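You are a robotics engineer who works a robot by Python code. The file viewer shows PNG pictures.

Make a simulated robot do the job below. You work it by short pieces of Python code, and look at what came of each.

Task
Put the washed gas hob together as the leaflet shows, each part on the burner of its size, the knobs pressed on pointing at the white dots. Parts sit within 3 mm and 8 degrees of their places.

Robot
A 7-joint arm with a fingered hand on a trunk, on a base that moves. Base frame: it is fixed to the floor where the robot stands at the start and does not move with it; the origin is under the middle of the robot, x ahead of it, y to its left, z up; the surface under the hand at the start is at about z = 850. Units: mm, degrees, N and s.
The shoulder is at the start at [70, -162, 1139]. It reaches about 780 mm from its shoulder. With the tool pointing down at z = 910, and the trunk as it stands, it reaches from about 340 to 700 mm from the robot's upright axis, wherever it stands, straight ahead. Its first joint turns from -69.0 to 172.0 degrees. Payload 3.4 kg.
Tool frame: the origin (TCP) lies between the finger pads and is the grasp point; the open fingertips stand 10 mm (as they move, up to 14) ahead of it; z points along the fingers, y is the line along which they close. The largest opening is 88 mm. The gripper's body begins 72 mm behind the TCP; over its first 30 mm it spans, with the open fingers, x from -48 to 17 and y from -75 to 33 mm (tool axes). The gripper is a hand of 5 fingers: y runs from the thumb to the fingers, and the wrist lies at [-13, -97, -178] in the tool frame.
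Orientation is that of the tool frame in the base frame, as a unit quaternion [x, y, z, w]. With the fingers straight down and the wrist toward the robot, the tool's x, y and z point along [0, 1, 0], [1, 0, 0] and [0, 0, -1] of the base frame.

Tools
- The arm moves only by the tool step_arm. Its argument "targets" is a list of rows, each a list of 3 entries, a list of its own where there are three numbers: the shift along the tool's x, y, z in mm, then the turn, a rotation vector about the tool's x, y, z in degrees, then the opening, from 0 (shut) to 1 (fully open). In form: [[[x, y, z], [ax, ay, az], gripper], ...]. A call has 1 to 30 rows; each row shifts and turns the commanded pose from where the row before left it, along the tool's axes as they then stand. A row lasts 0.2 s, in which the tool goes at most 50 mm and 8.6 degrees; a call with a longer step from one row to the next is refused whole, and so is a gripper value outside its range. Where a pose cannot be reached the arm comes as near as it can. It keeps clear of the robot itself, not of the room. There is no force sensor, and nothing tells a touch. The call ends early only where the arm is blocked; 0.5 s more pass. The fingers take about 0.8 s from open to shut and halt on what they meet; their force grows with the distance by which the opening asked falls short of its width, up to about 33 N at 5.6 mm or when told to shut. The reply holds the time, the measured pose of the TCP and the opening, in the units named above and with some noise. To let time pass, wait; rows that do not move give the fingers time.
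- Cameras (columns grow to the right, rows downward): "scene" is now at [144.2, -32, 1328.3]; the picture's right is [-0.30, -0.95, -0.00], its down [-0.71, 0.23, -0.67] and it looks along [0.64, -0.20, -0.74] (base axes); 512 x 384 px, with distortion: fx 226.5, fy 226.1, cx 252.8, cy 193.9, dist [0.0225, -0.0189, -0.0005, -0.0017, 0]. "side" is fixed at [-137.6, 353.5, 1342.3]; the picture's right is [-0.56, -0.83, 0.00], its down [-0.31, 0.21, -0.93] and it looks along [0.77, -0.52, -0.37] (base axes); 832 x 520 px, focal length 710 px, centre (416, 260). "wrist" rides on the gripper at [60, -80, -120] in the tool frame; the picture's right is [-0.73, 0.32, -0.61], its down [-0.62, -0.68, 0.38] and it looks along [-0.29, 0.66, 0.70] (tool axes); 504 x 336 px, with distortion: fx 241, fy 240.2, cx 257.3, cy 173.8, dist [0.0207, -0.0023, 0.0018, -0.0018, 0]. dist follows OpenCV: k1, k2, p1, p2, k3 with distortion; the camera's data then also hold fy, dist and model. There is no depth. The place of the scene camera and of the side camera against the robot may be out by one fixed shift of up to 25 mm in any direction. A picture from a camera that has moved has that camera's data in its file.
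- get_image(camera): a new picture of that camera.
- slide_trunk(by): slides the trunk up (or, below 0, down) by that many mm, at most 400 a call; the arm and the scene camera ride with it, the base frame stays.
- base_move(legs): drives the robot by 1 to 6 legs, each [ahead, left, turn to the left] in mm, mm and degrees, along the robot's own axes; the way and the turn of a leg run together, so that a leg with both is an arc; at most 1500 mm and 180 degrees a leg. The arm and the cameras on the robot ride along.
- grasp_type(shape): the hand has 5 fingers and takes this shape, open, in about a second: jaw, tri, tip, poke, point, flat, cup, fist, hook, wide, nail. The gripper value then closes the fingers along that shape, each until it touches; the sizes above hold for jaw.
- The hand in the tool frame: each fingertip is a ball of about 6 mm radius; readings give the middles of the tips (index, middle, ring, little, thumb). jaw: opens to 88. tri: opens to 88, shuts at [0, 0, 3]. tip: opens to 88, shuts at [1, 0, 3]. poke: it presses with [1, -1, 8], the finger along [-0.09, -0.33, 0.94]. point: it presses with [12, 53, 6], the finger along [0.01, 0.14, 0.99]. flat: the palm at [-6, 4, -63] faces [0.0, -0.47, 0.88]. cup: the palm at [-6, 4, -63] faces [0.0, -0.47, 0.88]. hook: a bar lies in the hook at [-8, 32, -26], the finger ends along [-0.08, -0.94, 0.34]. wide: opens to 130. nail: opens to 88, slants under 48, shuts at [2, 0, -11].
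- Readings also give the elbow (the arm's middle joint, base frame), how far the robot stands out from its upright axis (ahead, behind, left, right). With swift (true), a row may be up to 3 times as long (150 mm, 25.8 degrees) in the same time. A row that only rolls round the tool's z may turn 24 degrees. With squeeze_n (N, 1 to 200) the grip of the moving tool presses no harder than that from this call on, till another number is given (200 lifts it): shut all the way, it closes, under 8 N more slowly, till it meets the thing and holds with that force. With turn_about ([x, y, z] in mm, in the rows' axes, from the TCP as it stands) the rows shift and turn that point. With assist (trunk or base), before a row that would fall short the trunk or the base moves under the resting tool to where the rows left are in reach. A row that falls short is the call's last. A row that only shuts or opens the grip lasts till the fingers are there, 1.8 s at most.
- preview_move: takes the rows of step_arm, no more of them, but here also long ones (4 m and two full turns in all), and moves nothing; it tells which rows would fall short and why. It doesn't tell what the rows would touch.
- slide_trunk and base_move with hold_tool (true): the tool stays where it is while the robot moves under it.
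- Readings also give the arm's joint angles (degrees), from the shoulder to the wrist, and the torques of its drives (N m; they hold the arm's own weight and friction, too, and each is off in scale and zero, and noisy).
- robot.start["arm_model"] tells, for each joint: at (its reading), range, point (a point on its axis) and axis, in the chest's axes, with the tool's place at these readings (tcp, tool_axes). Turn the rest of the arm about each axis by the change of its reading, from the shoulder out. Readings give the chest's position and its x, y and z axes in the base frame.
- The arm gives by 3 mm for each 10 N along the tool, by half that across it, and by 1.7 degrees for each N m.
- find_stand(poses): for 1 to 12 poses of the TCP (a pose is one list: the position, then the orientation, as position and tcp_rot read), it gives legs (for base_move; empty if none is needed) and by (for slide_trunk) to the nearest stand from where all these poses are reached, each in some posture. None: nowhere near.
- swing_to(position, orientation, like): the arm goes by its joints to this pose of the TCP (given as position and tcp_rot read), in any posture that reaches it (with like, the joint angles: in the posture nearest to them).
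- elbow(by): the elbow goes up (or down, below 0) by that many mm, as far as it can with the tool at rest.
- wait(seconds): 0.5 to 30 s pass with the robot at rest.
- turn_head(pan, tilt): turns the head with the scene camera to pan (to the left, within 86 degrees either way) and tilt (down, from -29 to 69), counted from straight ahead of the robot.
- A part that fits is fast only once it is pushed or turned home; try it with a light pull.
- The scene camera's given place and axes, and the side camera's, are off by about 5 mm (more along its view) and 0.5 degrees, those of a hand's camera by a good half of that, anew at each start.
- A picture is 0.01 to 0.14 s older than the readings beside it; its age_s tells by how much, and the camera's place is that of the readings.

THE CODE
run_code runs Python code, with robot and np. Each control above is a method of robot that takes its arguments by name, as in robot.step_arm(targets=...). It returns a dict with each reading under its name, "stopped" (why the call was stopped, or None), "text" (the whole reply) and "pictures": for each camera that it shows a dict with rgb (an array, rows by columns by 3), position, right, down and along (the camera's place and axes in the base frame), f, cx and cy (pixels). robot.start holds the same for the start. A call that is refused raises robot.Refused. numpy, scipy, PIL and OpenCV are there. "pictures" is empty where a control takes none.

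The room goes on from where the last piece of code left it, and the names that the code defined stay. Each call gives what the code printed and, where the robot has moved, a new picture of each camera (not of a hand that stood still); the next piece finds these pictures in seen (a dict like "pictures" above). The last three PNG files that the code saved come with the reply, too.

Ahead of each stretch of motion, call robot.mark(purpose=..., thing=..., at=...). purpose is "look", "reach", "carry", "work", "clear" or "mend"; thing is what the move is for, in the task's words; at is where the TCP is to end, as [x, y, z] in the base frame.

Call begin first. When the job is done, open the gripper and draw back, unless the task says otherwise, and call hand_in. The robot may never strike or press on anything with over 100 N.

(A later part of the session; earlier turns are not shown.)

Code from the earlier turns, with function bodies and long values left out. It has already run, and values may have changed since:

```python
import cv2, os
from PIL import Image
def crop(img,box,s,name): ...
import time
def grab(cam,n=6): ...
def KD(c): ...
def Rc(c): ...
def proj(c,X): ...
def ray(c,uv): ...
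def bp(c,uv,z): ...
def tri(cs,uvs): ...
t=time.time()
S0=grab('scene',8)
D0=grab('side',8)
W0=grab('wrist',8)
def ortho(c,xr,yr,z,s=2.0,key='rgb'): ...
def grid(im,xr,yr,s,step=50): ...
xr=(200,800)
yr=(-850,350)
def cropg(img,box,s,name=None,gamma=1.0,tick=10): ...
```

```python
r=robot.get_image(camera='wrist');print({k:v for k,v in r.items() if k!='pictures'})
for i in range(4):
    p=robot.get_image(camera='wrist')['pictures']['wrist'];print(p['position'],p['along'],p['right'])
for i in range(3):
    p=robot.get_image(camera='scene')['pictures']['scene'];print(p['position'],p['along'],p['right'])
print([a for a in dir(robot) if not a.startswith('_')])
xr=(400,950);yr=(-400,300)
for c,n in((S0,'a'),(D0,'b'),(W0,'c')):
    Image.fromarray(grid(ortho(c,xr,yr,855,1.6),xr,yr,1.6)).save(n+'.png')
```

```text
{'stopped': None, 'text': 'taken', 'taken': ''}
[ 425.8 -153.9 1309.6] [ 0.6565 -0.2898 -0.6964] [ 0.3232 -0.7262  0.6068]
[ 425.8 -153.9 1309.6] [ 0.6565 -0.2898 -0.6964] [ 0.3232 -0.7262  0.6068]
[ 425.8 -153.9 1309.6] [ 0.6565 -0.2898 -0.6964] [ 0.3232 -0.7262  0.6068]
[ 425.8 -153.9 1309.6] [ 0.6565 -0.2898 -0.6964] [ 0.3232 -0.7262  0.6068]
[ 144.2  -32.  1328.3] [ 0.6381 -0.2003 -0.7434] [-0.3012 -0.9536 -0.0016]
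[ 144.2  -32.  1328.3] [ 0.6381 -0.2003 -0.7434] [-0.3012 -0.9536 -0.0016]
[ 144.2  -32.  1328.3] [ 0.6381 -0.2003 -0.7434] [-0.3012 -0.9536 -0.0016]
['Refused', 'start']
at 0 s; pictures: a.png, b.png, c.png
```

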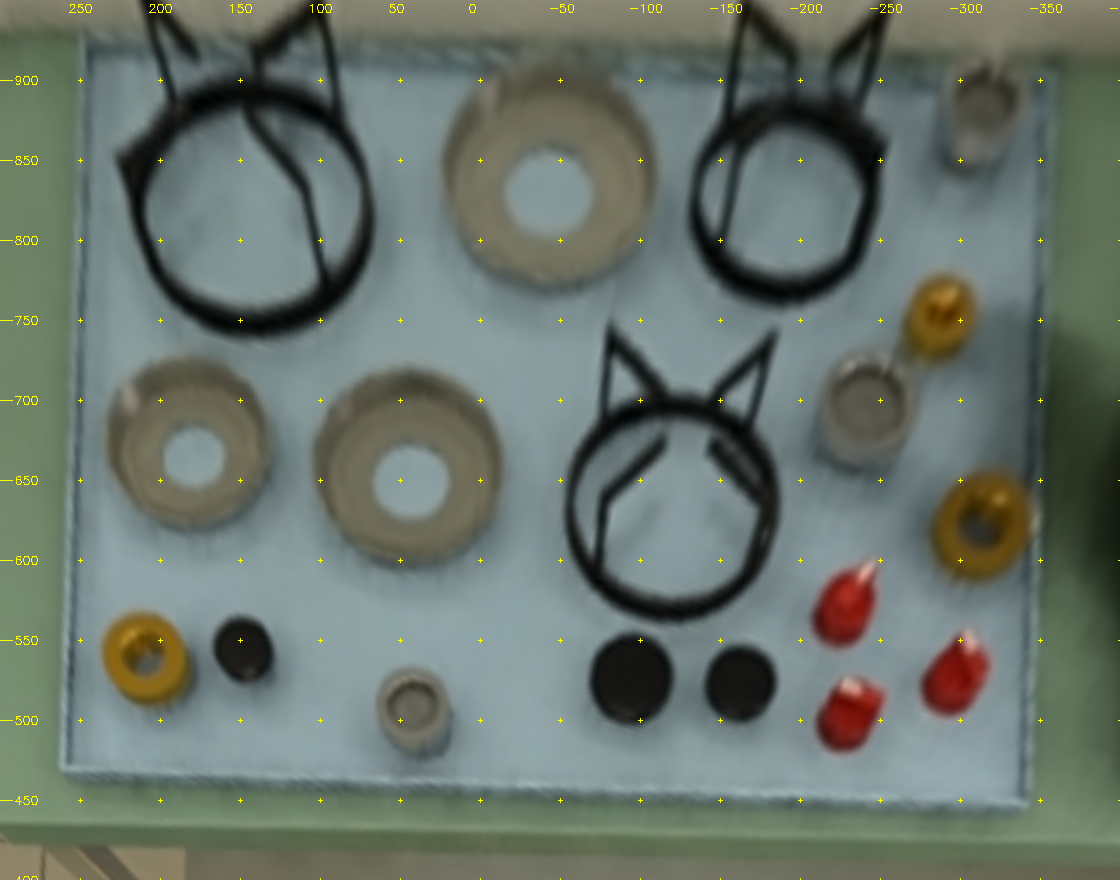

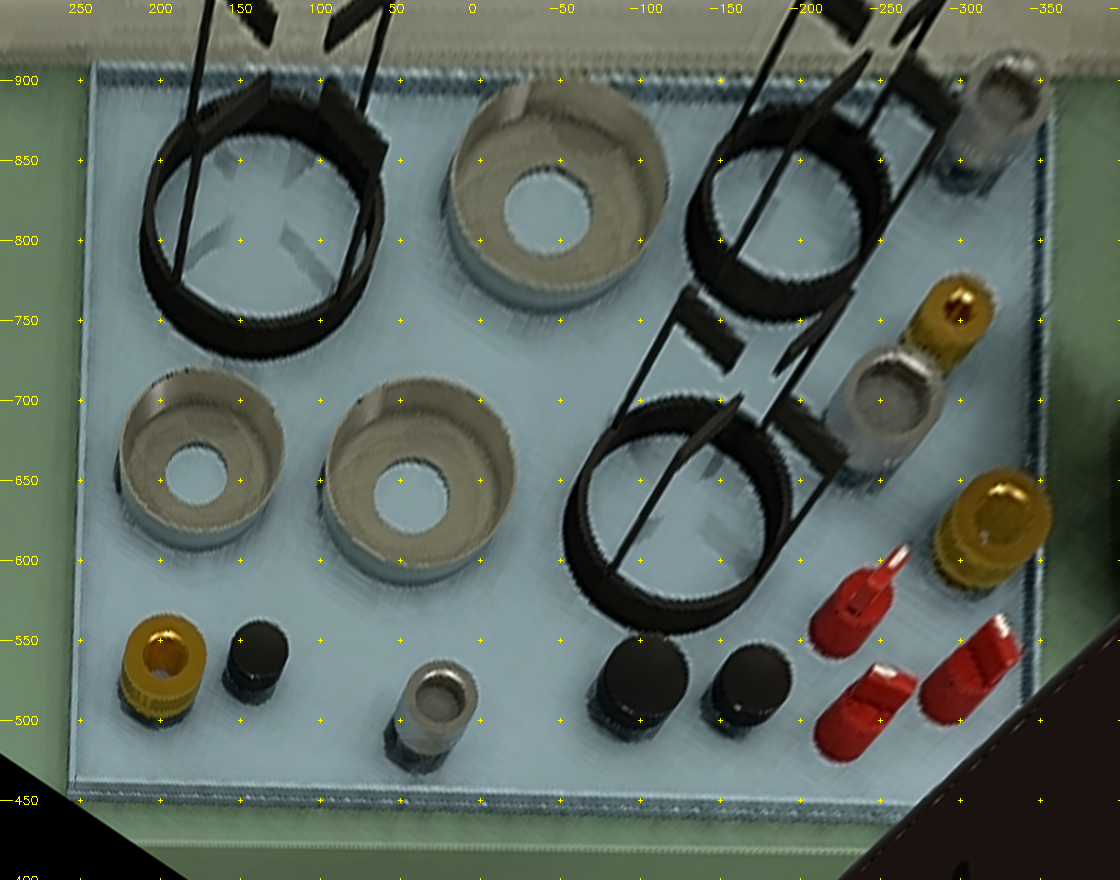

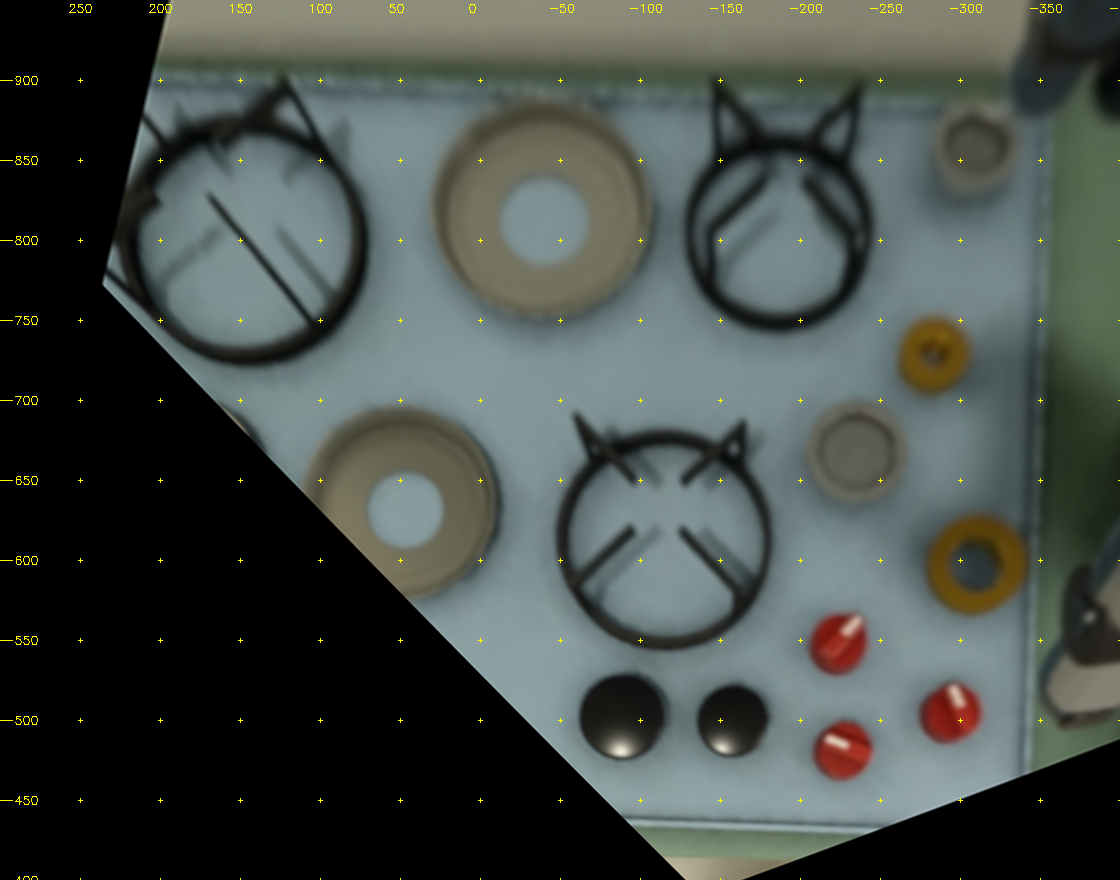

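```python
lib=r'''
import numpy as np, cv2
from PIL import Image
from scipy.spatial.transform import Rotation as Rot
from scipy.optimize import least_squares
from scipy.ndimage import map_coordinates, gaussian_filter1d
def Rc(c):
    R=np.array([c['right'],c['down'],c['along']],float)
    u,s,vt=np.linalg.svd(R); return u@vt
def fproj(c,X,R=None,pos=None):
    R=Rc(c) if R is None else R; pos=c['position'] if pos is None else pos
    Xc=(np.atleast_2d(X)-pos)@R.T
    D=c.get('dist',np.zeros(5))
    x=Xc[:,0]/Xc[:,2];y=Xc[:,1]/Xc[:,2];r2=x*x+y*y
    k=1+D[0]*r2+D[1]*r2**2+D[4]*r2**3
    xd=x*k+2*D[2]*x*y+D[3]*(r2+2*x*x); yd=y*k+D[2]*(r2+2*y*y)+2*D[3]*x*y
    u=np.c_[c['f']*xd+c['cx'],c.get('fy',c['f'])*yd+c['cy']]
    u[(Xc[:,2]<1)|(r2>2.8)]=-999
    return u
def corr(c,p):
    # p: shift (3, camera axes), rotation (3, deg, camera axes)
    R=Rc(c); o=dict(c)
    o['position']=c['position']+R.T@np.array(p[:3])
    R2=(R.T@Rot.from_rotvec(np.radians(p[3:6])).as_matrix()).T
    o['right'],o['down'],o['along']=R2
    return o
def circ(x,y,z,r,ph):
    return np.c_[x+r*np.cos(ph),y+r*np.sin(ph),np.zeros(len(ph))+z]
def find_edges(img,p,n,L=3.0,w=None,sign=0,sig=0.5):
    ts=np.arange(-L-1,L+1.01,0.25)
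    q=p[:,None,:]+ts[None,:,None]*n[:,None,:]
    tg=np.c_[-n[:,1],n[:,0]]
    prof=0
    for o in(-0.7,0,0.7):
        qq=q+o*tg[:,None,:]
        prof=prof+np.stack([map_coordinates(img[...,k],[qq[...,1],qq[...,0]],order=1,mode='nearest') for k in range(3)],-1)/3
    g=gaussian_filter1d(prof,sig/0.25,axis=1,order=1,mode='nearest')*4
    if w is None: m=np.linalg.norm(g,axis=-1)
    else:
        m=g@np.array(w,float)
        m=np.abs(m) if sign==0 else m*sign
    m2=m.copy();m2[:,:4]=-1e9;m2[:,-4:]=-1e9
    i=m2.argmax(1);ii=np.arange(len(p))
    a,b,cc=m[ii,i-1],m[ii,i],m[ii,i+1]
    den=a-2*b+cc;d=np.where(den<-1e-9,0.5*(a-cc)/np.where(den<-1e-9,den,-1),0)
    t=ts[i]+np.clip(d,-1,1)*0.25
    H,W=img.shape[:2]
    ok=(b>=a)&(b>=cc)&(p[:,0]>3)&(p[:,1]>3)&(p[:,0]<W-4)&(p[:,1]<H-4)
    return p+t[:,None]*n,b,ok
'''
open('lib.py','w').write(lib);exec(lib)
# initial model, base frame (from the wrist top view)
M={'z0':853.,
'trayL':(812,-41),'trayM':(631,46),'trayS':(645,181),
'baseL':(662,-233),'baseM':(847,-305),'baseS':(486,45),
'crownL':(593,-308),'crownM':(518,209),'crownS':(723,-281),
'capL':(501,-91),'capM':(499,-157),'capS':(523,149),
'supL':(797,143),'supM':(610,-116),'supS':(801,-186),
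'knob1':(545,-222),'knob2':(479,-225),'knob3':(503,-291)}
# hand-picked point matches (centres), for a first alignment
def orth2px(c,x,y,z=855): return fproj(c,np.array([[x,y,z]]))[0]
def o(u,v): return (950-v/1.6,300-u/1.6)
match={ 'trayL':[(548,193),(548,212),(544,220)],'trayM':[(411,482),(411,496),(406,510)],'trayS':[(194,456),(196,474),None],
'k1':[(866,574),(899,556),(851,626)],'k2':[(850,686),(884,671),(837,742)],'k3':[(968,642),(1000,628),(957,696)],
'crL':[(985,518),(1003,513),(978,563)],'bL':[(869,399),(894,396),(857,451)],'bM':[(985,99),(1008,96),(977,146)],'bS':[(413,704),(440,698),None],'crM':[(143,654),(165,655),None],'crS':[(944,308),(960,307),(936,351)]}
cams=[S0,D0,W0]
obs={k:[None if q is None else orth2px(c,*o(*q)) for c,q in zip(cams,v)] for k,v in match.items()}
names=list(obs)
X0=np.array([tri([c for c,q in zip(cams,obs[k]) if q is not None],[q for q in obs[k] if q is not None])[0] for k in names])
def res(p):
    sh=p[18:21]
    cs=[corr(c,p[6*i:6*i+6]) for i,c in enumerate(cams)]
    cs[0]['position']=cs[0]['position']+sh;cs[1]['position']=cs[1]['position']+p[21:24]
    X=p[24:].reshape(-1,3);r=[]
    for k,x in zip(names,X):
        for c,q in zip(cs,obs[k]):
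            if q is not None: r+=list((fproj(c,x)[0]-q)/0.4)
    pr=np.r_[3,3,5,.3,.3,.3,3,3,5,.3,.3,.3,2,2,3,.2,.2,.2,[14]*6]
    return np.r_[r,p[:24]/pr,(X[0,2]-X[1,2])/.3,(X[0,2]-X[2,2])/.3]
s=least_squares(res,np.r_[np.zeros(24),X0.ravel()])
np.set_printoptions(suppress=True,precision=2,linewidth=160)
print(s.cost,s.x[:24].reshape(-1,6))
for k,x in zip(names,s.x[24:].reshape(-1,3)):print(k,x)
p_init=s.x[:24].copy()
```

```text
5.28430327094525 [[ 0.12  0.19 -0.96 -0.15  0.11 -0.07]
 [ 0.29 -0.25  0.11 -0.    0.07  0.23]
 [-0.13 -0.17  0.44  0.02 -0.04 -0.03]
 [-8.6  -0.13  2.75 -1.21 -6.82  4.69]]
trayL [799.76 -43.57 868.98]
trayM [625.04  40.56 868.96]
trayS [639.96 172.46 868.96]
k1 [ 547.06 -225.06  894.63]
k2 [ 481.25 -216.86  894.14]
k3 [ 507.76 -285.8   892.82]
crL [ 587.53 -300.01  884.54]
bL [ 649.55 -229.13  889.73]
bM [ 826.72 -297.84  888.8 ]
bS [475.33  36.27 888.02]
crM [508.67 196.48 883.04]
crS [ 711.62 -275.91  883.83]
at 0 s; pictures: none, as the robot has not moved
```

```python
st=robot.start
def TR(st): return np.array(st['position'],float),Rot.from_quat(st['tcp_rot']).as_matrix()
def tipsW(st):
    p,R=TR(st);return p+np.array(st['fingertips'])@R.T
def view(c,box,s,name=None,pts=None,gamma=0.7,curves=None,tick=10):
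    im=cropg(c.get('rgbf',c['rgb']),box,s,None,gamma,tick)
    f=lambda q:(np.array(q)-box[:2]+.5)*s-.5
    if curves is not None:
        for i,cu in enumerate(curves):
            q=f(fproj(c,cu));col=[(0,255,0),(255,0,255),(0,255,255),(255,128,0)][i%4]
            for a in q:
                if abs(a).max()<5000: cv2.circle(im,(int(a[0]*16),int(a[1]*16)),12,col,-1,cv2.LINE_AA,4)
    if pts is not None:
        for X in pts:
            a=f(fproj(c,X)[0]);rr=6*c['f']/((X-c['position'])@c['along'])*s
            if abs(a).max()<5000: cv2.circle(im,(int(a[0]*16),int(a[1]*16)),int(rr*16),(0,255,0),1,cv2.LINE_AA,4)
    if name: Image.fromarray(im).save(name)
    return im
T=tipsW(st);print(T)
view(S0,(260,0,330,95),10,'a.png',T,0.5)
view(D0,(460,30,550,135),9,'b.png',T,0.5)
view(W0,(185,110,365,336),5,'c.png',T,0.5);
```

```text
[[ 554.31 -208.33 1186.61]
 [ 555.77 -222.23 1185.67]
 [ 555.83 -236.34 1188.73]
 [ 553.9  -249.18 1205.1 ]
 [ 456.2  -213.26 1187.8 ]]
at 0 s; pictures: a.png, b.png, c.png
```

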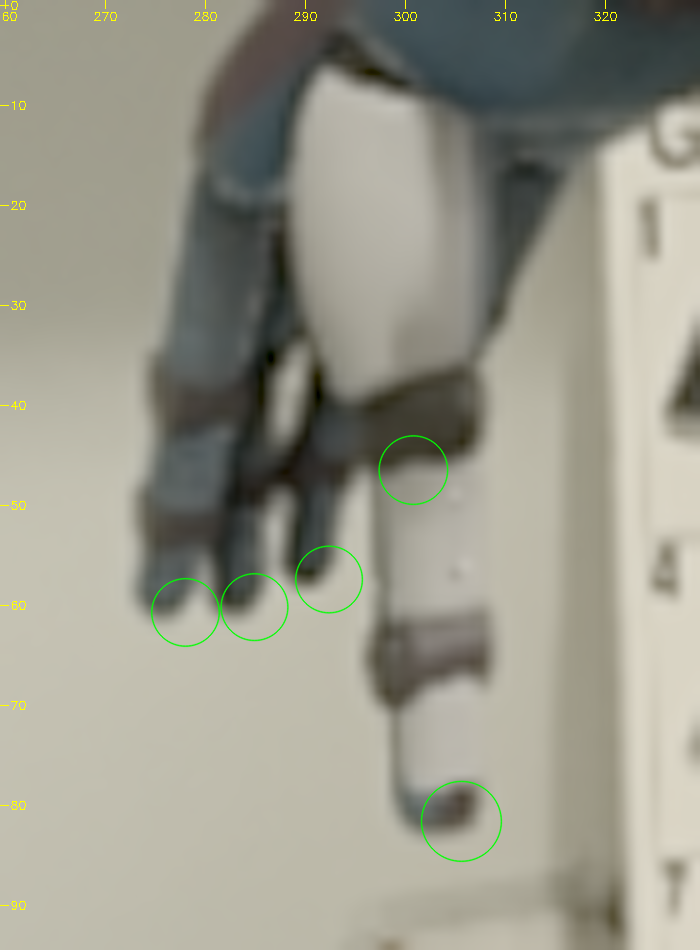

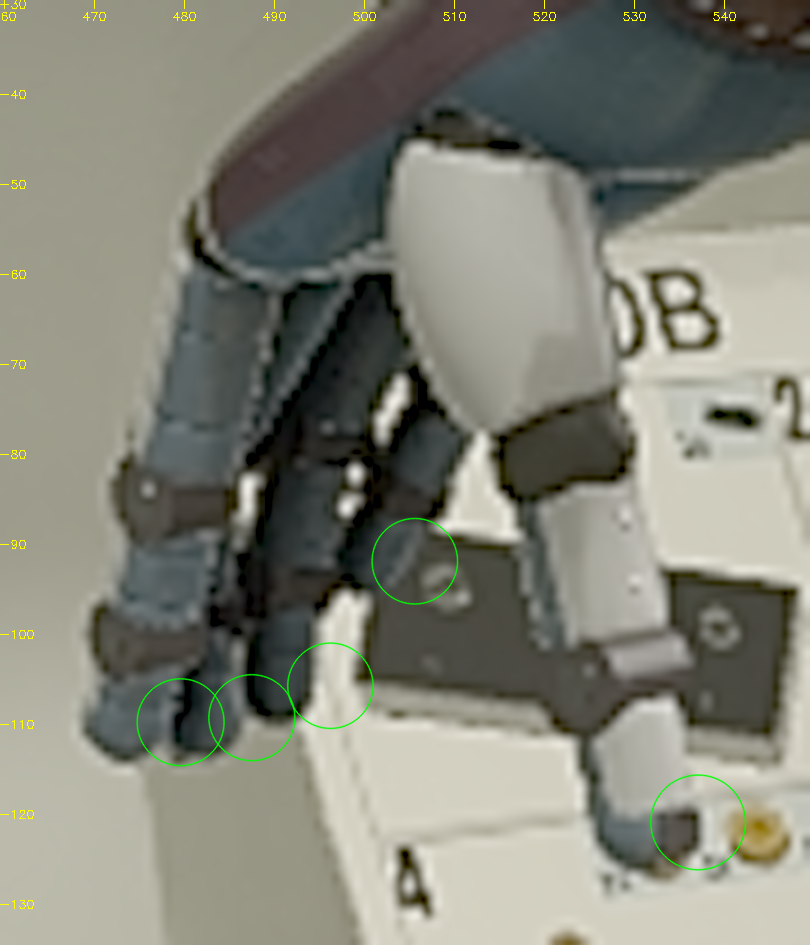

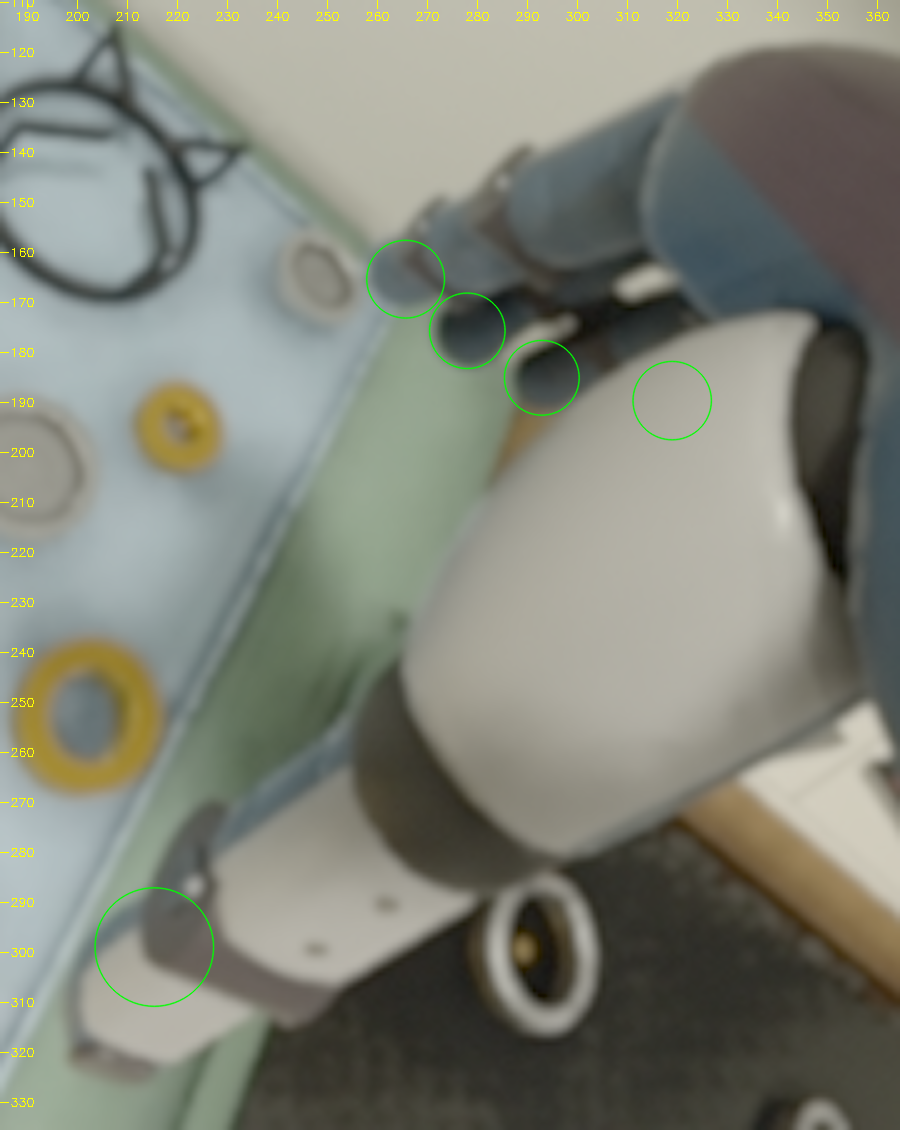

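```python
tipobs=[[(276,58.3),(283.2,58),(290.5,55.3)],[(473.5,109.6),(482.2,109.3),(490.6,105.7)],[(265,165),(278,176),(293,185)]]
def mk(p):
    cs=[corr(c,p[6*i:6*i+6]) for i,c in enumerate(cams)]
    cs[0]['position']=cs[0]['position']+p[18:21];cs[1]['position']=cs[1]['position']+p[21:24]
    return cs
def res2(p):
    r=res(p[:-3]);cs=mk(p)
    rr=[((fproj(c,T[:3]+p[-3:])-np.array(t))/0.7).ravel() for c,t in zip(cs,tipobs)]
    return np.r_[r,np.concatenate(rr),p[-3:]/1.5]
s=least_squares(res2,np.r_[s.x,0,0,0] if len(s.x)==24+36 else s.x)
print(s.cost,s.x[:24].reshape(-1,6),s.x[-3:])
cov=np.linalg.inv(s.jac.T@s.jac);sd=np.sqrt(np.diag(cov))
for k,x,e in zip(names,s.x[24:-3].reshape(-1,3),sd[24:-3].reshape(-1,3)):print(k,x,e)
p_init=s.x[:24].copy();Xp=dict(zip(names,s.x[24:-3].reshape(-1,3)))
Sc,Dc,Wc=mk(p_init)
```

```text
8.318510772283512 [[  0.04   0.38  -1.15  -0.17   0.26  -0.12]
 [  0.2    0.07  -1.09   0.03   0.05   0.26]
 [  0.49   0.04   3.81   0.05  -0.07  -0.03]
 [-11.82   2.86   1.23  -9.47   1.2    1.74]] [-0.46  0.45  0.47]
trayL [809.95 -42.42 857.29] [4.77 2.47 4.83]
trayM [631.51  43.52 857.26] [2.92 3.11 4.82]
trayS [646.46 178.02 857.28] [3.51 4.57 4.83]
k1 [ 552.28 -227.88  882.98] [2.15 1.84 4.39]
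k2 [ 484.97 -219.46  882.52] [1.91 1.79 4.38]
k3 [ 512.14 -289.97  881.11] [2.   2.22 4.43]
crL [ 593.76 -304.55  872.6 ] [2.55 2.42 4.59]
bL [ 657.08 -232.09  877.97] [3.09 1.97 4.54]
bM [ 838.25 -302.4   877.01] [5.77 2.94 5.03]
bS [478.18  39.35 876.95] [2.6  3.13 4.61]
crM [512.1  202.59 871.95] [2.84 4.83 4.74]
crS [ 720.6  -279.95  871.91] [3.95 2.43 4.76]
at 0 s; pictures: none, as the robot has not moved
```

```python
lib2=r'''
class BA:
    def __init__(s):
        s.P={};s.pr={};s.V={};s.F={};s.pts=[];s.lin=[]
    def add(s,n,v,sd): s.P[n]=float(v);s.pr[n]=(float(v),float(sd))
    def ev(s,e):
        if isinstance(e,str): return s.P[e]
        if isinstance(e,(int,float)): return float(e)
        return sum((t[0]*s.P[t[1]] if isinstance(t,tuple) else s.ev(t)) for t in e)
    def terms(s,e):
        if isinstance(e,str): return [(1.,e)]
        if isinstance(e,(int,float)): return []
        o=[]
        for t in e: o+=[t] if isinstance(t,tuple) else s.terms(t)
        return o
    def addview(s,n,c,typ,sp=0.2,sr=0.03,st=None):
        s.V[n]=dict(c=c,typ=typ,st=st)
        for i in range(6): s.add(f'v{n}.{i}',0,sp if i<3 else sr)
    def camp(s,n):
        t=s.V[n]['typ']
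        return np.array([s.P[f'{t}.{i}']+s.P[f'v{n}.{i}'] for i in range(6)]+[s.P.get(f'{t}.s{i}',0) for i in range(3)])
    def _cam(s,c,p):
        o=corr(c,p[:6]);o['position']=o['position']+p[6:9];return o
    def cam(s,n): return s._cam(s.V[n]['c'],s.camp(n))
    def fix(s,c,typ):
        return s._cam(c,np.array([s.P[f'{typ}.{i}'] for i in range(6)]+[s.P.get(f'{typ}.s{i}',0) for i in range(3)]))
    def measure(s,vn,key,spec,side='all',L=2.5,w=None,sign=0,minG=4,sig=0.35,mask=None,phr=None,step=2.0,gs=0.5):
        c=s.cam(vn);x,y,z,r=[s.ev(e) for e in spec]
        d=np.linalg.norm(np.array([x,y,z])-c['position'])
        N=int(np.clip(2*np.pi*r*c['f']/d/step,16,120));ph=np.arange(N)*2*np.pi/N
        X=circ(x,y,z,r,ph);v=c['position'][:2]-X[:,:2]
        cs=(np.cos(ph)*v[:,0]+np.sin(ph)*v[:,1])/np.linalg.norm(v,axis=1)
        k={'all':cs>-9,'near':cs>0.05,'far':cs<-0.05}[side]
        if phr is not None: k&=phr(np.degrees(ph))
        ph=ph[k];s.F.pop((vn,key),None)
        if len(ph)<2:return 0
        p=fproj(c,circ(x,y,z,r,ph));t=fproj(c,circ(x,y,z,r,ph+0.01))-p
        n=np.c_[t[:,1],-t[:,0]]/(np.linalg.norm(t,axis=1,keepdims=True)+1e-12)
        o=fproj(c,circ(x,y,z,r+0.5,ph))-p;n*=np.sign((n*o).sum(1))[:,None]
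        q,g,ok=find_edges(c.get('rgbf',c['rgb'].astype(np.float32)),p,n,L,w,sign,gs)
        ok&=g>minG
        m=s.V[vn].get('mask')
        for mm in (m,mask):
            if mm is not None:
                ok&=~mm[np.clip(p[:,1].round().astype(int),0,mm.shape[0]-1),np.clip(p[:,0].round().astype(int),0,mm.shape[1]-1)]
        if ok.sum()<2:return 0
        s.F[(vn,key)]=dict(spec=spec,ph=ph[ok],q=q[ok],n=n[ok],sig=sig)
        return ok.sum()
    def point(s,vn,key,spec,uv,sig=0.5):
        s.F[(vn,key)]=dict(spec=list(spec)+[0.],ph=np.zeros(2),q=np.array([uv,uv],float),n=np.eye(2),sig=sig,pt=True)
    def solve(s,it=6,free=None,views=None,verbose=True):
        names=[n for n in s.P if free is None or free(n)];ix={n:i for i,n in enumerate(names)};N=len(names)
        for k in range(it):
            H=np.zeros((N,N));g=np.zeros(N);cc={};tot=0;cnt=0
            for (vn,key),f in s.F.items():
                if views is not None and vn not in views: continue
                if vn not in cc:
                    p=s.camp(vn);cs=[s._cam(s.V[vn]['c'],p+1e-2*e) for e in np.r_[np.zeros((1,9)),np.eye(9)]]
                    cc[vn]=[(c,Rc(c)) for c in cs]
                a=np.array([s.ev(e) for e in f['spec']]);c,R=cc[vn][0]
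                fr=lambda c,R,X:((fproj(c,X,R)-f['q'])*f['n']).sum(1)/f['sig']
                X=circ(*a,f['ph']);r=fr(c,R,X);cols={}
                for j in range(4):
                    ts=[t for t in s.terms(f['spec'][j]) if t[1] in ix]
                    if ts:
                        b=a.copy();b[j]+=1e-2;d=(fr(c,R,circ(*b,f['ph']))-r)/1e-2
                        for co,n in ts: cols[n]=cols.get(n,0)+co*d
                t=s.V[vn]['typ']
                for j in range(9):
                    ns=[n for n in ([f'{t}.{j}',f'v{vn}.{j}'] if j<6 else [f'{t}.s{j-6}']) if n in ix]
                    if ns:
                        d=(fr(*cc[vn][j+1],X)-r)/1e-2
                        for n in ns: cols[n]=cols.get(n,0)+d
                f['r']=r*f['sig'];tot+=np.minimum(np.abs(r),3).sum();cnt+=len(r)
                if not cols: continue
                wt=1/(1+(r/(2.5 if f.get('pt') else 1.3))**2)**(1 if f.get('pt') else 1.5)
                wt=wt*min(1,12/len(r))
                J=np.array(list(cols.values())).T;ii=[ix[n] for n in cols]
                H[np.ix_(ii,ii)]+=J.T@(J*wt[:,None]);g[ii]+=J.T@(wt*r)
            for n,i in ix.items():
                m,sd=s.pr[n];H[i,i]+=1/sd**2;g[i]+=(s.P[n]-m)/sd**2
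            for e,val,sd in s.lin:
                ts=[t for t in s.terms(e) if t[1] in ix];r=s.ev(e)-val
                for a,n in ts:
                    g[ix[n]]+=a*r/sd**2
                    for b,m in ts:H[ix[n],ix[m]]+=a*b/sd**2
            d=-np.linalg.solve(H,g)
            for n,i in ix.items(): s.P[n]+=d[i]
        C=np.linalg.inv(H);s.sd=getattr(s,'sd',{});s.sd.update({n:np.sqrt(C[i,i]) for n,i in ix.items()})
        if verbose:print('mean |r|/sig',round(tot/max(cnt,1),2),cnt)
    def show(s,vn,box,sc,name=None,gamma=0.7,keys=None):
        c=s.cam(vn);im=cropg(c.get('rgbf',c['rgb']),box,sc,None,gamma)
        f2=lambda q:(np.array(q)-box[:2]+.5)*sc-.5
        for (v,key),f in s.F.items():
            if v!=vn or (keys and not keys(key)):continue
            a=[s.ev(e) for e in f['spec']]
            for p,q in zip(f2(fproj(c,circ(*a,f['ph']))),f2(f['q'])):
                cv2.circle(im,(int(q[0]*16),int(q[1]*16)),20,(255,0,255),-1,cv2.LINE_AA,4)
                cv2.circle(im,(int(p[0]*16),int(p[1]*16)),20,(0,255,0),-1,cv2.LINE_AA,4)
        if name:Image.fromarray(im).save(name)
        return im
    def pp(s,*pre):
        print(' '.join(f"{n}={v:.1f}({s.sd.get(n,0):.1f})" if abs(v)>1 else f"{n}={v:.2f}({s.sd.get(n,0):.2f})" for n,v in s.P.items() if n.startswith(pre)))
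'''
open('lib2.py','w').write(lib2);exec(lib2)
B=BA()
for j,t in enumerate(('scene','side','wrist')):
    for i in range(6):
        B.add(f'{t}.{i}',0,([3,3,5,.3,.3,.3] if t!='wrist' else [2,2,3,.2,.2,.2])[i]);B.P[f'{t}.{i}']=p_init[6*j+i]
for j,t in enumerate(('scene','side')):
    for i in range(3): B.add(f'{t}.s{i}',0,14);B.P[f'{t}.s{i}']=p_init[18+3*j+i]
B.addview('S0',S0,'scene');B.addview('D0',D0,'side',0.01,0.001);B.addview('W0',W0,'wrist')
for i in range(3):B.add(f'tipoff{i}',0,1.5)
for vn,t in zip(('S0','D0','W0'),tipobs):
    for j in range(3): B.point(vn,f'tip{j}',[[float(T[j,i]),f'tipoff{i}'] for i in range(3)],t[j],0.7)
B.add('z0',856,6)
for n,v in dict(ht=11,hb=21,hb0=9,hc=15.5,hc0=4,hk=10,hk0=5,hs=10,hn=14,hn2=26).items():B.add(n,v,3)
def on(c,uv,z):return bp(c,uv,z)[0][:2]
Wc=B.cam('W0');Dc=B.cam('D0')
XY={'trayL':Xp['trayL'][:2],'trayM':Xp['trayM'][:2],'trayS':Xp['trayS'][:2],'baseL':Xp['bL'][:2],'baseM':Xp['bM'][:2],'baseS':Xp['bS'][:2],
'crownL':Xp['crL'][:2],'crownM':Xp['crM'][:2],'crownS':Xp['crS'][:2],
'capL':on(Dc,(421.5,375),866),'capM':on(Dc,(464,361.5),866),'capS':on(Dc,(240.5,430),866),
'supL':on(Dc,(172,340),861),'supM':on(Dc,(393,341),861),'supS':on(Dc,(368,286),861),
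'knob1':on(Dc,(479,341),856),'knob2':on(Dc,(510.6,359),856),'knob3':on(Dc,(535,339.5),856)}
RR={'trayL':(66,27.5),'trayM':(58,23),'trayS':(49,19),'baseL':(29,21),'baseM':(24,16),'baseS':(21,14),'crownL':(30,17),'crownM':(25,13),'crownS':(21,9),'capL':(26,0),'capM':(21.5,0),'capS':(17,0),'supL':(75,70),'supM':(66,61),'supS':(57,52),'knob1':(17.5,0),'knob2':(17.5,0),'knob3':(17.5,0)}
for k in XY:
    B.add(k+'.x',XY[k][0],30);B.add(k+'.y',XY[k][1],30);B.add(k+'.R',RR[k][0],4);B.add(k+'.r',RR[k][1],4)
B.add('tr.d',3,3);B.add('kn.d',1.5,1.5)
GRAY=(1/3,1/3,1/3);BLUE=(-0.7,0,0.7)
def meas_part(vn,k,pos=None,z='z0',L=2.5,tag='',**kw):
    x,y=pos or (k+'.x',k+'.y');R=k+'.R';r=k+'.r';m=lambda key,zz,rr,side,**a:B.measure(vn,k+tag+key,[x,y,[z,zz],rr],side,L,**{**a,**kw})
    if k.startswith('tray'):
        m('.hole',1.0,r,'all',w=BLUE,sign=-1,minG=2);m('.rimf','ht',R,'far',w=BLUE,sign=1,minG=2)
        m('.rimn','ht',R,'near',w=BLUE,sign=1,minG=2)
    if k.startswith('base'):
        m('.top','hb',R,'far',w=BLUE,sign=1,minG=1.5);m('.in','hb',r,'near',w=GRAY,sign=1,minG=2)
    if k.startswith('crown'):
        m('.top','hc',R,'far',w=BLUE,sign=1);m('.bot','hc0',R,'near',w=BLUE,sign=1)
    if k.startswith('cap'):
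        m('.top','hk',R,'far',w=GRAY,sign=1);m('.bot','hk0',R,'near',w=GRAY,sign=1)
    if k.startswith('sup'):
        m('.top','hs',R,'far',w=GRAY,sign=1);m('.bot',0.,R,'near',w=GRAY,sign=1)
        m('.itop','hs',r,'near',w=GRAY,sign=-1);m('.ibot',0.,r,'far',w=GRAY,sign=-1)
    if k.startswith('knob'):
        m('.bot',0.,R,'near',w=BLUE,sign=1);m('.sh','hn',[R,(-1.,'kn.d')],'far',w=BLUE,sign=1)
for L in (3,2,1.5):
    for vn in B.V:
        for k in XY: meas_part(vn,k,L=L)
    B.solve()
B.pp('scene','side','wrist','tipoff');B.pp('z0','h','kn.')
for k in XY:B.pp(k)
B.show('D0',(110,235,560,485),3.5,'a.png');B.show('W0',(0,0,270,330),4,'b.png');B.show('S0',(85,110,320,250),6,'c.png');
```

```text
mean |r|/sig 0.63 3368
mean |r|/sig 0.58 3337
mean |r|/sig 0.56 3321
scene.0=0.02(2.93) scene.1=0.42(2.94) scene.2=-1.2(4.7) scene.3=-0.09(0.07) scene.4=0.39(0.11) scene.5=-0.20(0.11) side.0=0.21(2.94) side.1=0.10(2.93) side.2=-1.00(4.77) side.3=0.08(0.04) side.4=0.07(0.14) side.5=0.13(0.06) wrist.0=0.44(1.22) wrist.1=-0.27(1.22) wrist.2=4.6(1.8) wrist.3=-0.07(0.11) wrist.4=-0.02(0.11) wrist.5=-0.17(0.11) scene.s0=-12.4(4.9) scene.s1=3.5(3.6) scene.s2=0.63(4.30) side.s0=-9.3(6.4) side.s1=0.66(5.59) side.s2=0.84(3.62) tipoff0=-0.61(1.27) tipoff1=0.38(1.22) tipoff2=0.58(1.25)
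z0=855.9(3.0) ht=10.3(0.1) hb=22.8(0.3) hb0=9.0(3.0) hc=16.1(0.3) hc0=5.0(0.3) hk=13.3(0.2) hk0=7.1(0.2) hs=11.5(0.2) hn=16.1(0.3) hn2=26.0(3.0) kn.d=0.78(0.26)
trayL.x=809.9(2.9) trayL.y=-43.5(1.9) trayL.R=66.7(0.5) trayL.r=27.2(0.3)
trayM.x=631.3(1.9) trayM.y=42.4(2.3) trayM.R=58.8(0.5) trayM.r=23.5(0.2)
trayS.x=645.6(2.1) trayS.y=176.9(3.2) trayS.R=50.8(0.4) trayS.r=19.2(0.2)
baseL.x=656.8(1.9) baseL.y=-232.8(1.4) baseL.R=29.7(0.3) baseL.r=23.8(0.3)
baseM.x=837.4(3.2) baseM.y=-302.4(1.8) baseM.R=25.4(0.4) baseM.r=18.9(0.4)
baseS.x=476.2(1.6) baseS.y=38.8(2.2) baseS.R=21.6(0.3) baseS.r=15.6(0.3)
crownL.x=594.5(1.7) crownL.y=-307.3(1.6) crownL.R=27.6(0.3) crownL.r=17.0(4.0)
crownM.x=511.4(1.8) crownM.y=201.3(3.4) crownM.R=24.1(0.2) crownM.r=13.0(4.0)
crownS.x=721.1(2.3) crownS.y=-281.1(1.6) crownS.R=18.6(0.2) crownS.r=9.0(4.0)
capL.x=501.6(1.5) capL.y=-92.9(1.5) capL.R=25.4(0.2) capL.r=0.00(4.00)
capM.x=499.3(1.5) capM.y=-159.8(1.3) capM.R=21.4(0.2) capM.r=0.00(4.00)
capS.x=518.4(1.7) capS.y=143.1(2.9) capS.R=17.4(0.2) capS.r=0.00(4.00)
supL.x=792.7(2.9) supL.y=138.3(3.0) supL.R=73.2(0.6) supL.r=68.4(0.6)
supM.x=610.5(1.7) supM.y=-118.5(1.4) supM.R=65.5(0.5) supM.r=60.3(0.5)
supS.x=798.7(2.8) supS.y=-187.7(1.5) supS.R=57.2(0.5) supS.r=52.8(0.5)
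knob1.x=547.1(1.5) knob1.y=-224.3(1.3) knob1.R=16.3(0.2) knob1.r=0.00(4.00)
knob2.x=482.2(1.5) knob2.y=-227.5(1.3) knob2.R=16.5(0.2) knob2.r=0.00(4.00)
knob3.x=504.8(1.5) knob3.y=-293.0(1.5) knob3.R=16.3(0.2) knob3.r=0.00(4.00)
at 0 s; pictures: a.png, b.png, c.png
```

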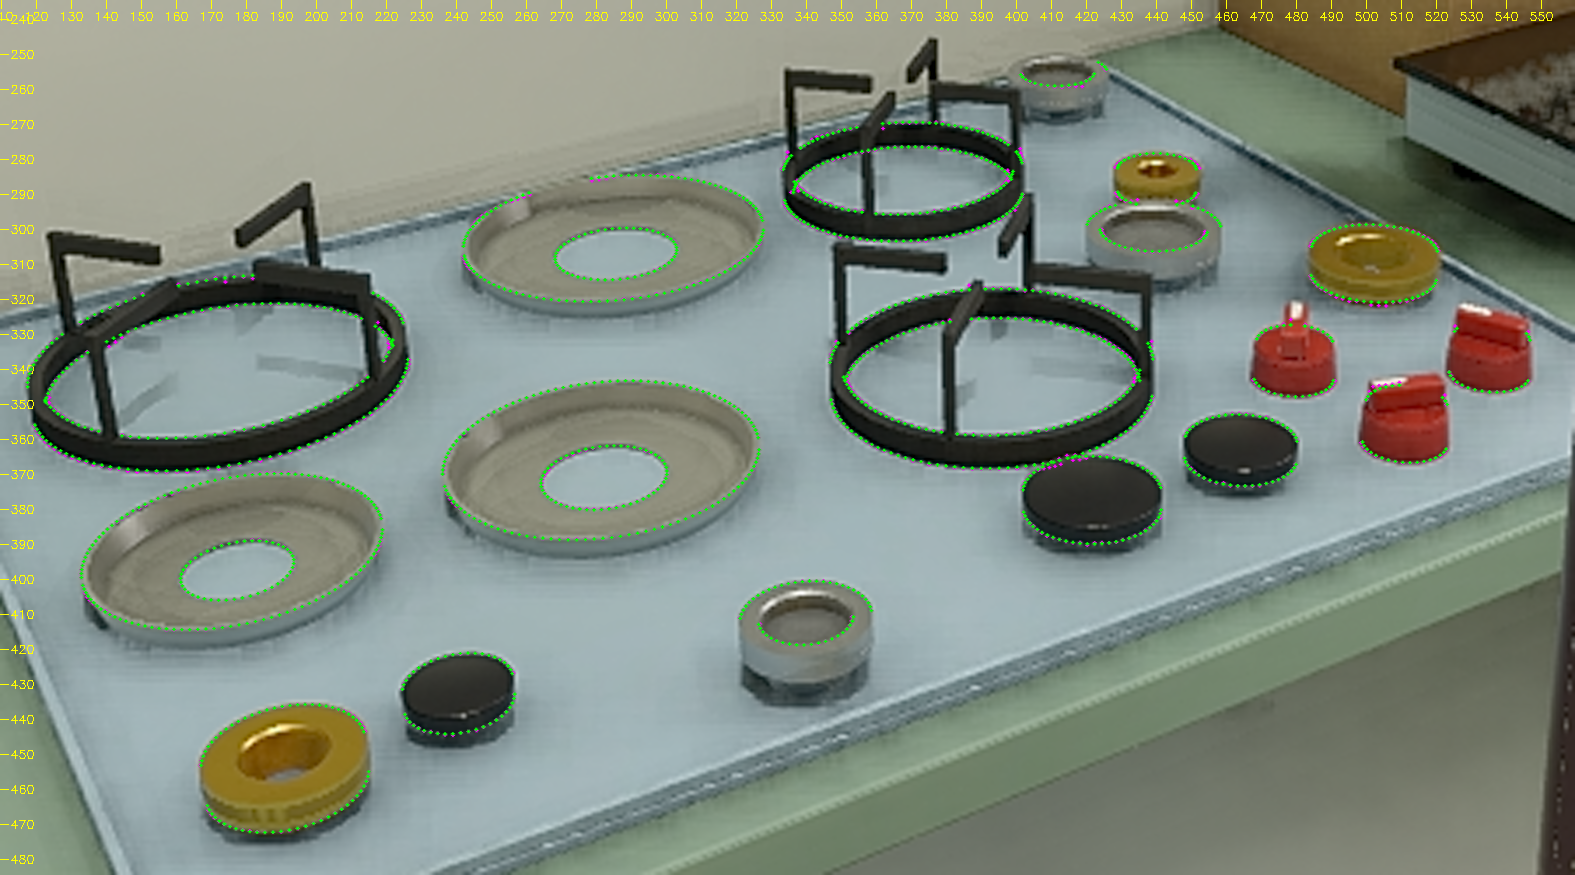

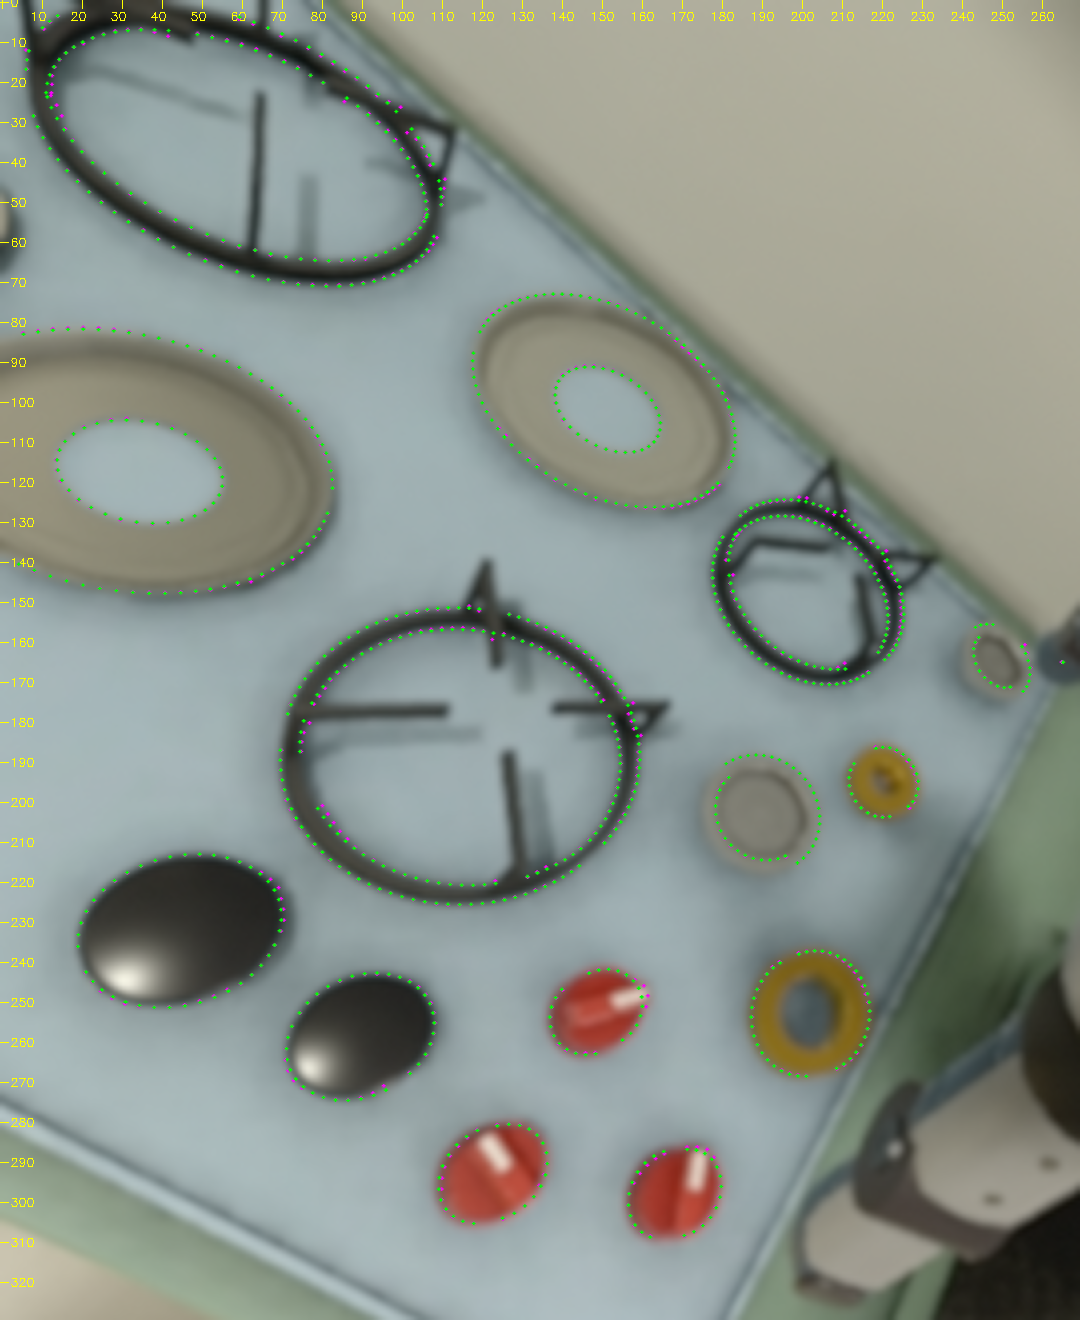

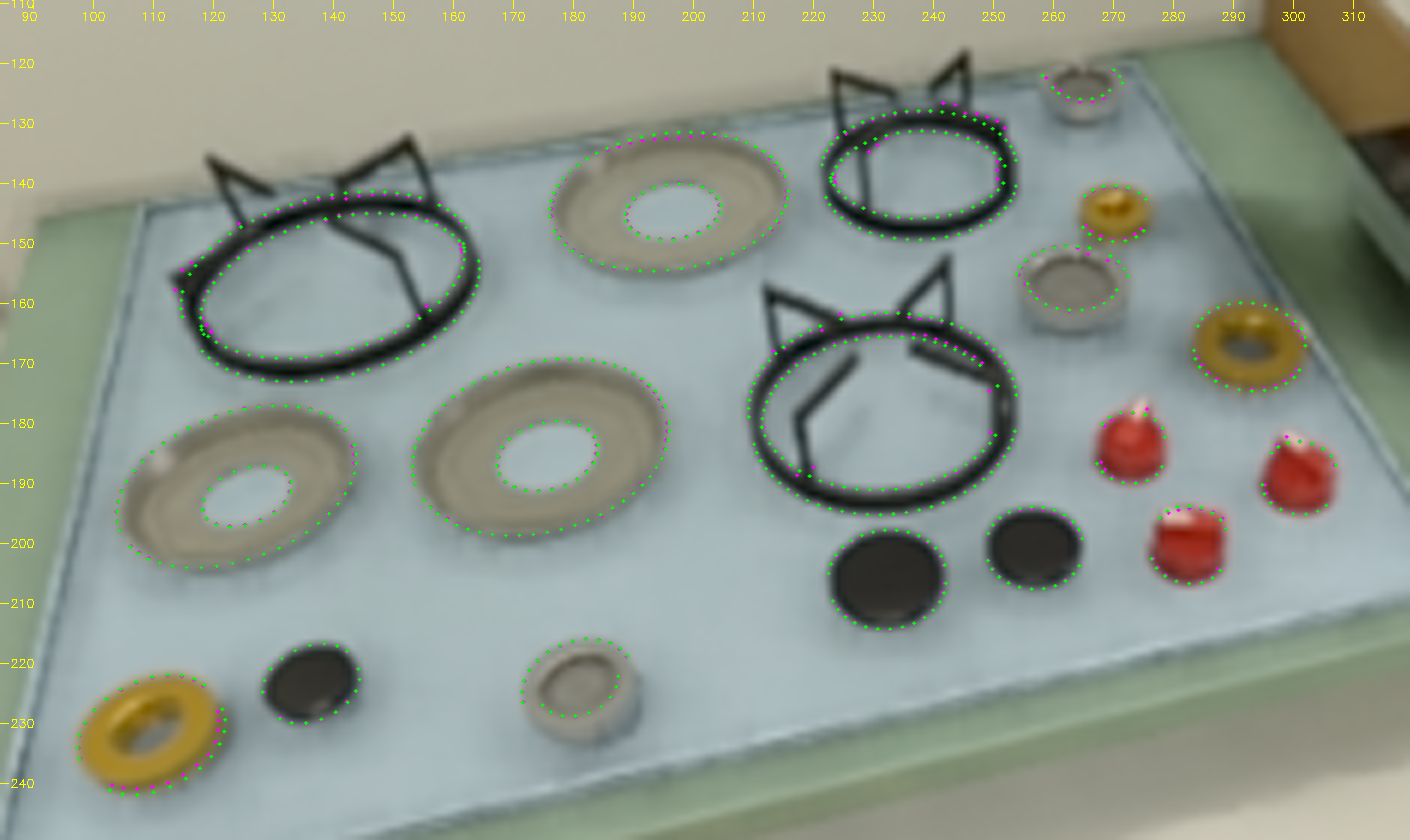

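```python
Sc,Dc,Wc=B.cam('S0'),B.cam('D0'),B.cam('W0')
view(Sc,(300,100,512,205),7,'a.png',gamma=0.6)
view(Sc,(380,130,512,384),4,'b.png',gamma=0.6)
view(Wc,(260,260,400,336),8,'c.png',gamma=0.5)
print('hob far-left corner',tri([Sc,Dc],[(309.3,132.2),(507.7,251.5)]))
print('cupL',tri([Sc,Wc],[(352.7,141),(292.8,300)]))
print('table front', bp(Sc,[(54,282),(300,229),(420,191.5),(505,166)],850))
```

```text
hob far-left corner (array([ 700.18, -408.85,  905.81]), [array([-0.2, -0.2]), array([0.4, 0.3])])
cupL (array([ 595.71, -500.68,  921.06]), [array([ 0.1, -0. ]), array([-0.1, -0.1])])
table front [[ 427.25  308.66  850.  ]
 [ 392.08 -238.06  850.  ]
 [ 404.89 -623.39  850.  ]
 [ 410.69 -981.49  850.  ]]
at 0 s; pictures: a.png, b.png, c.png
```

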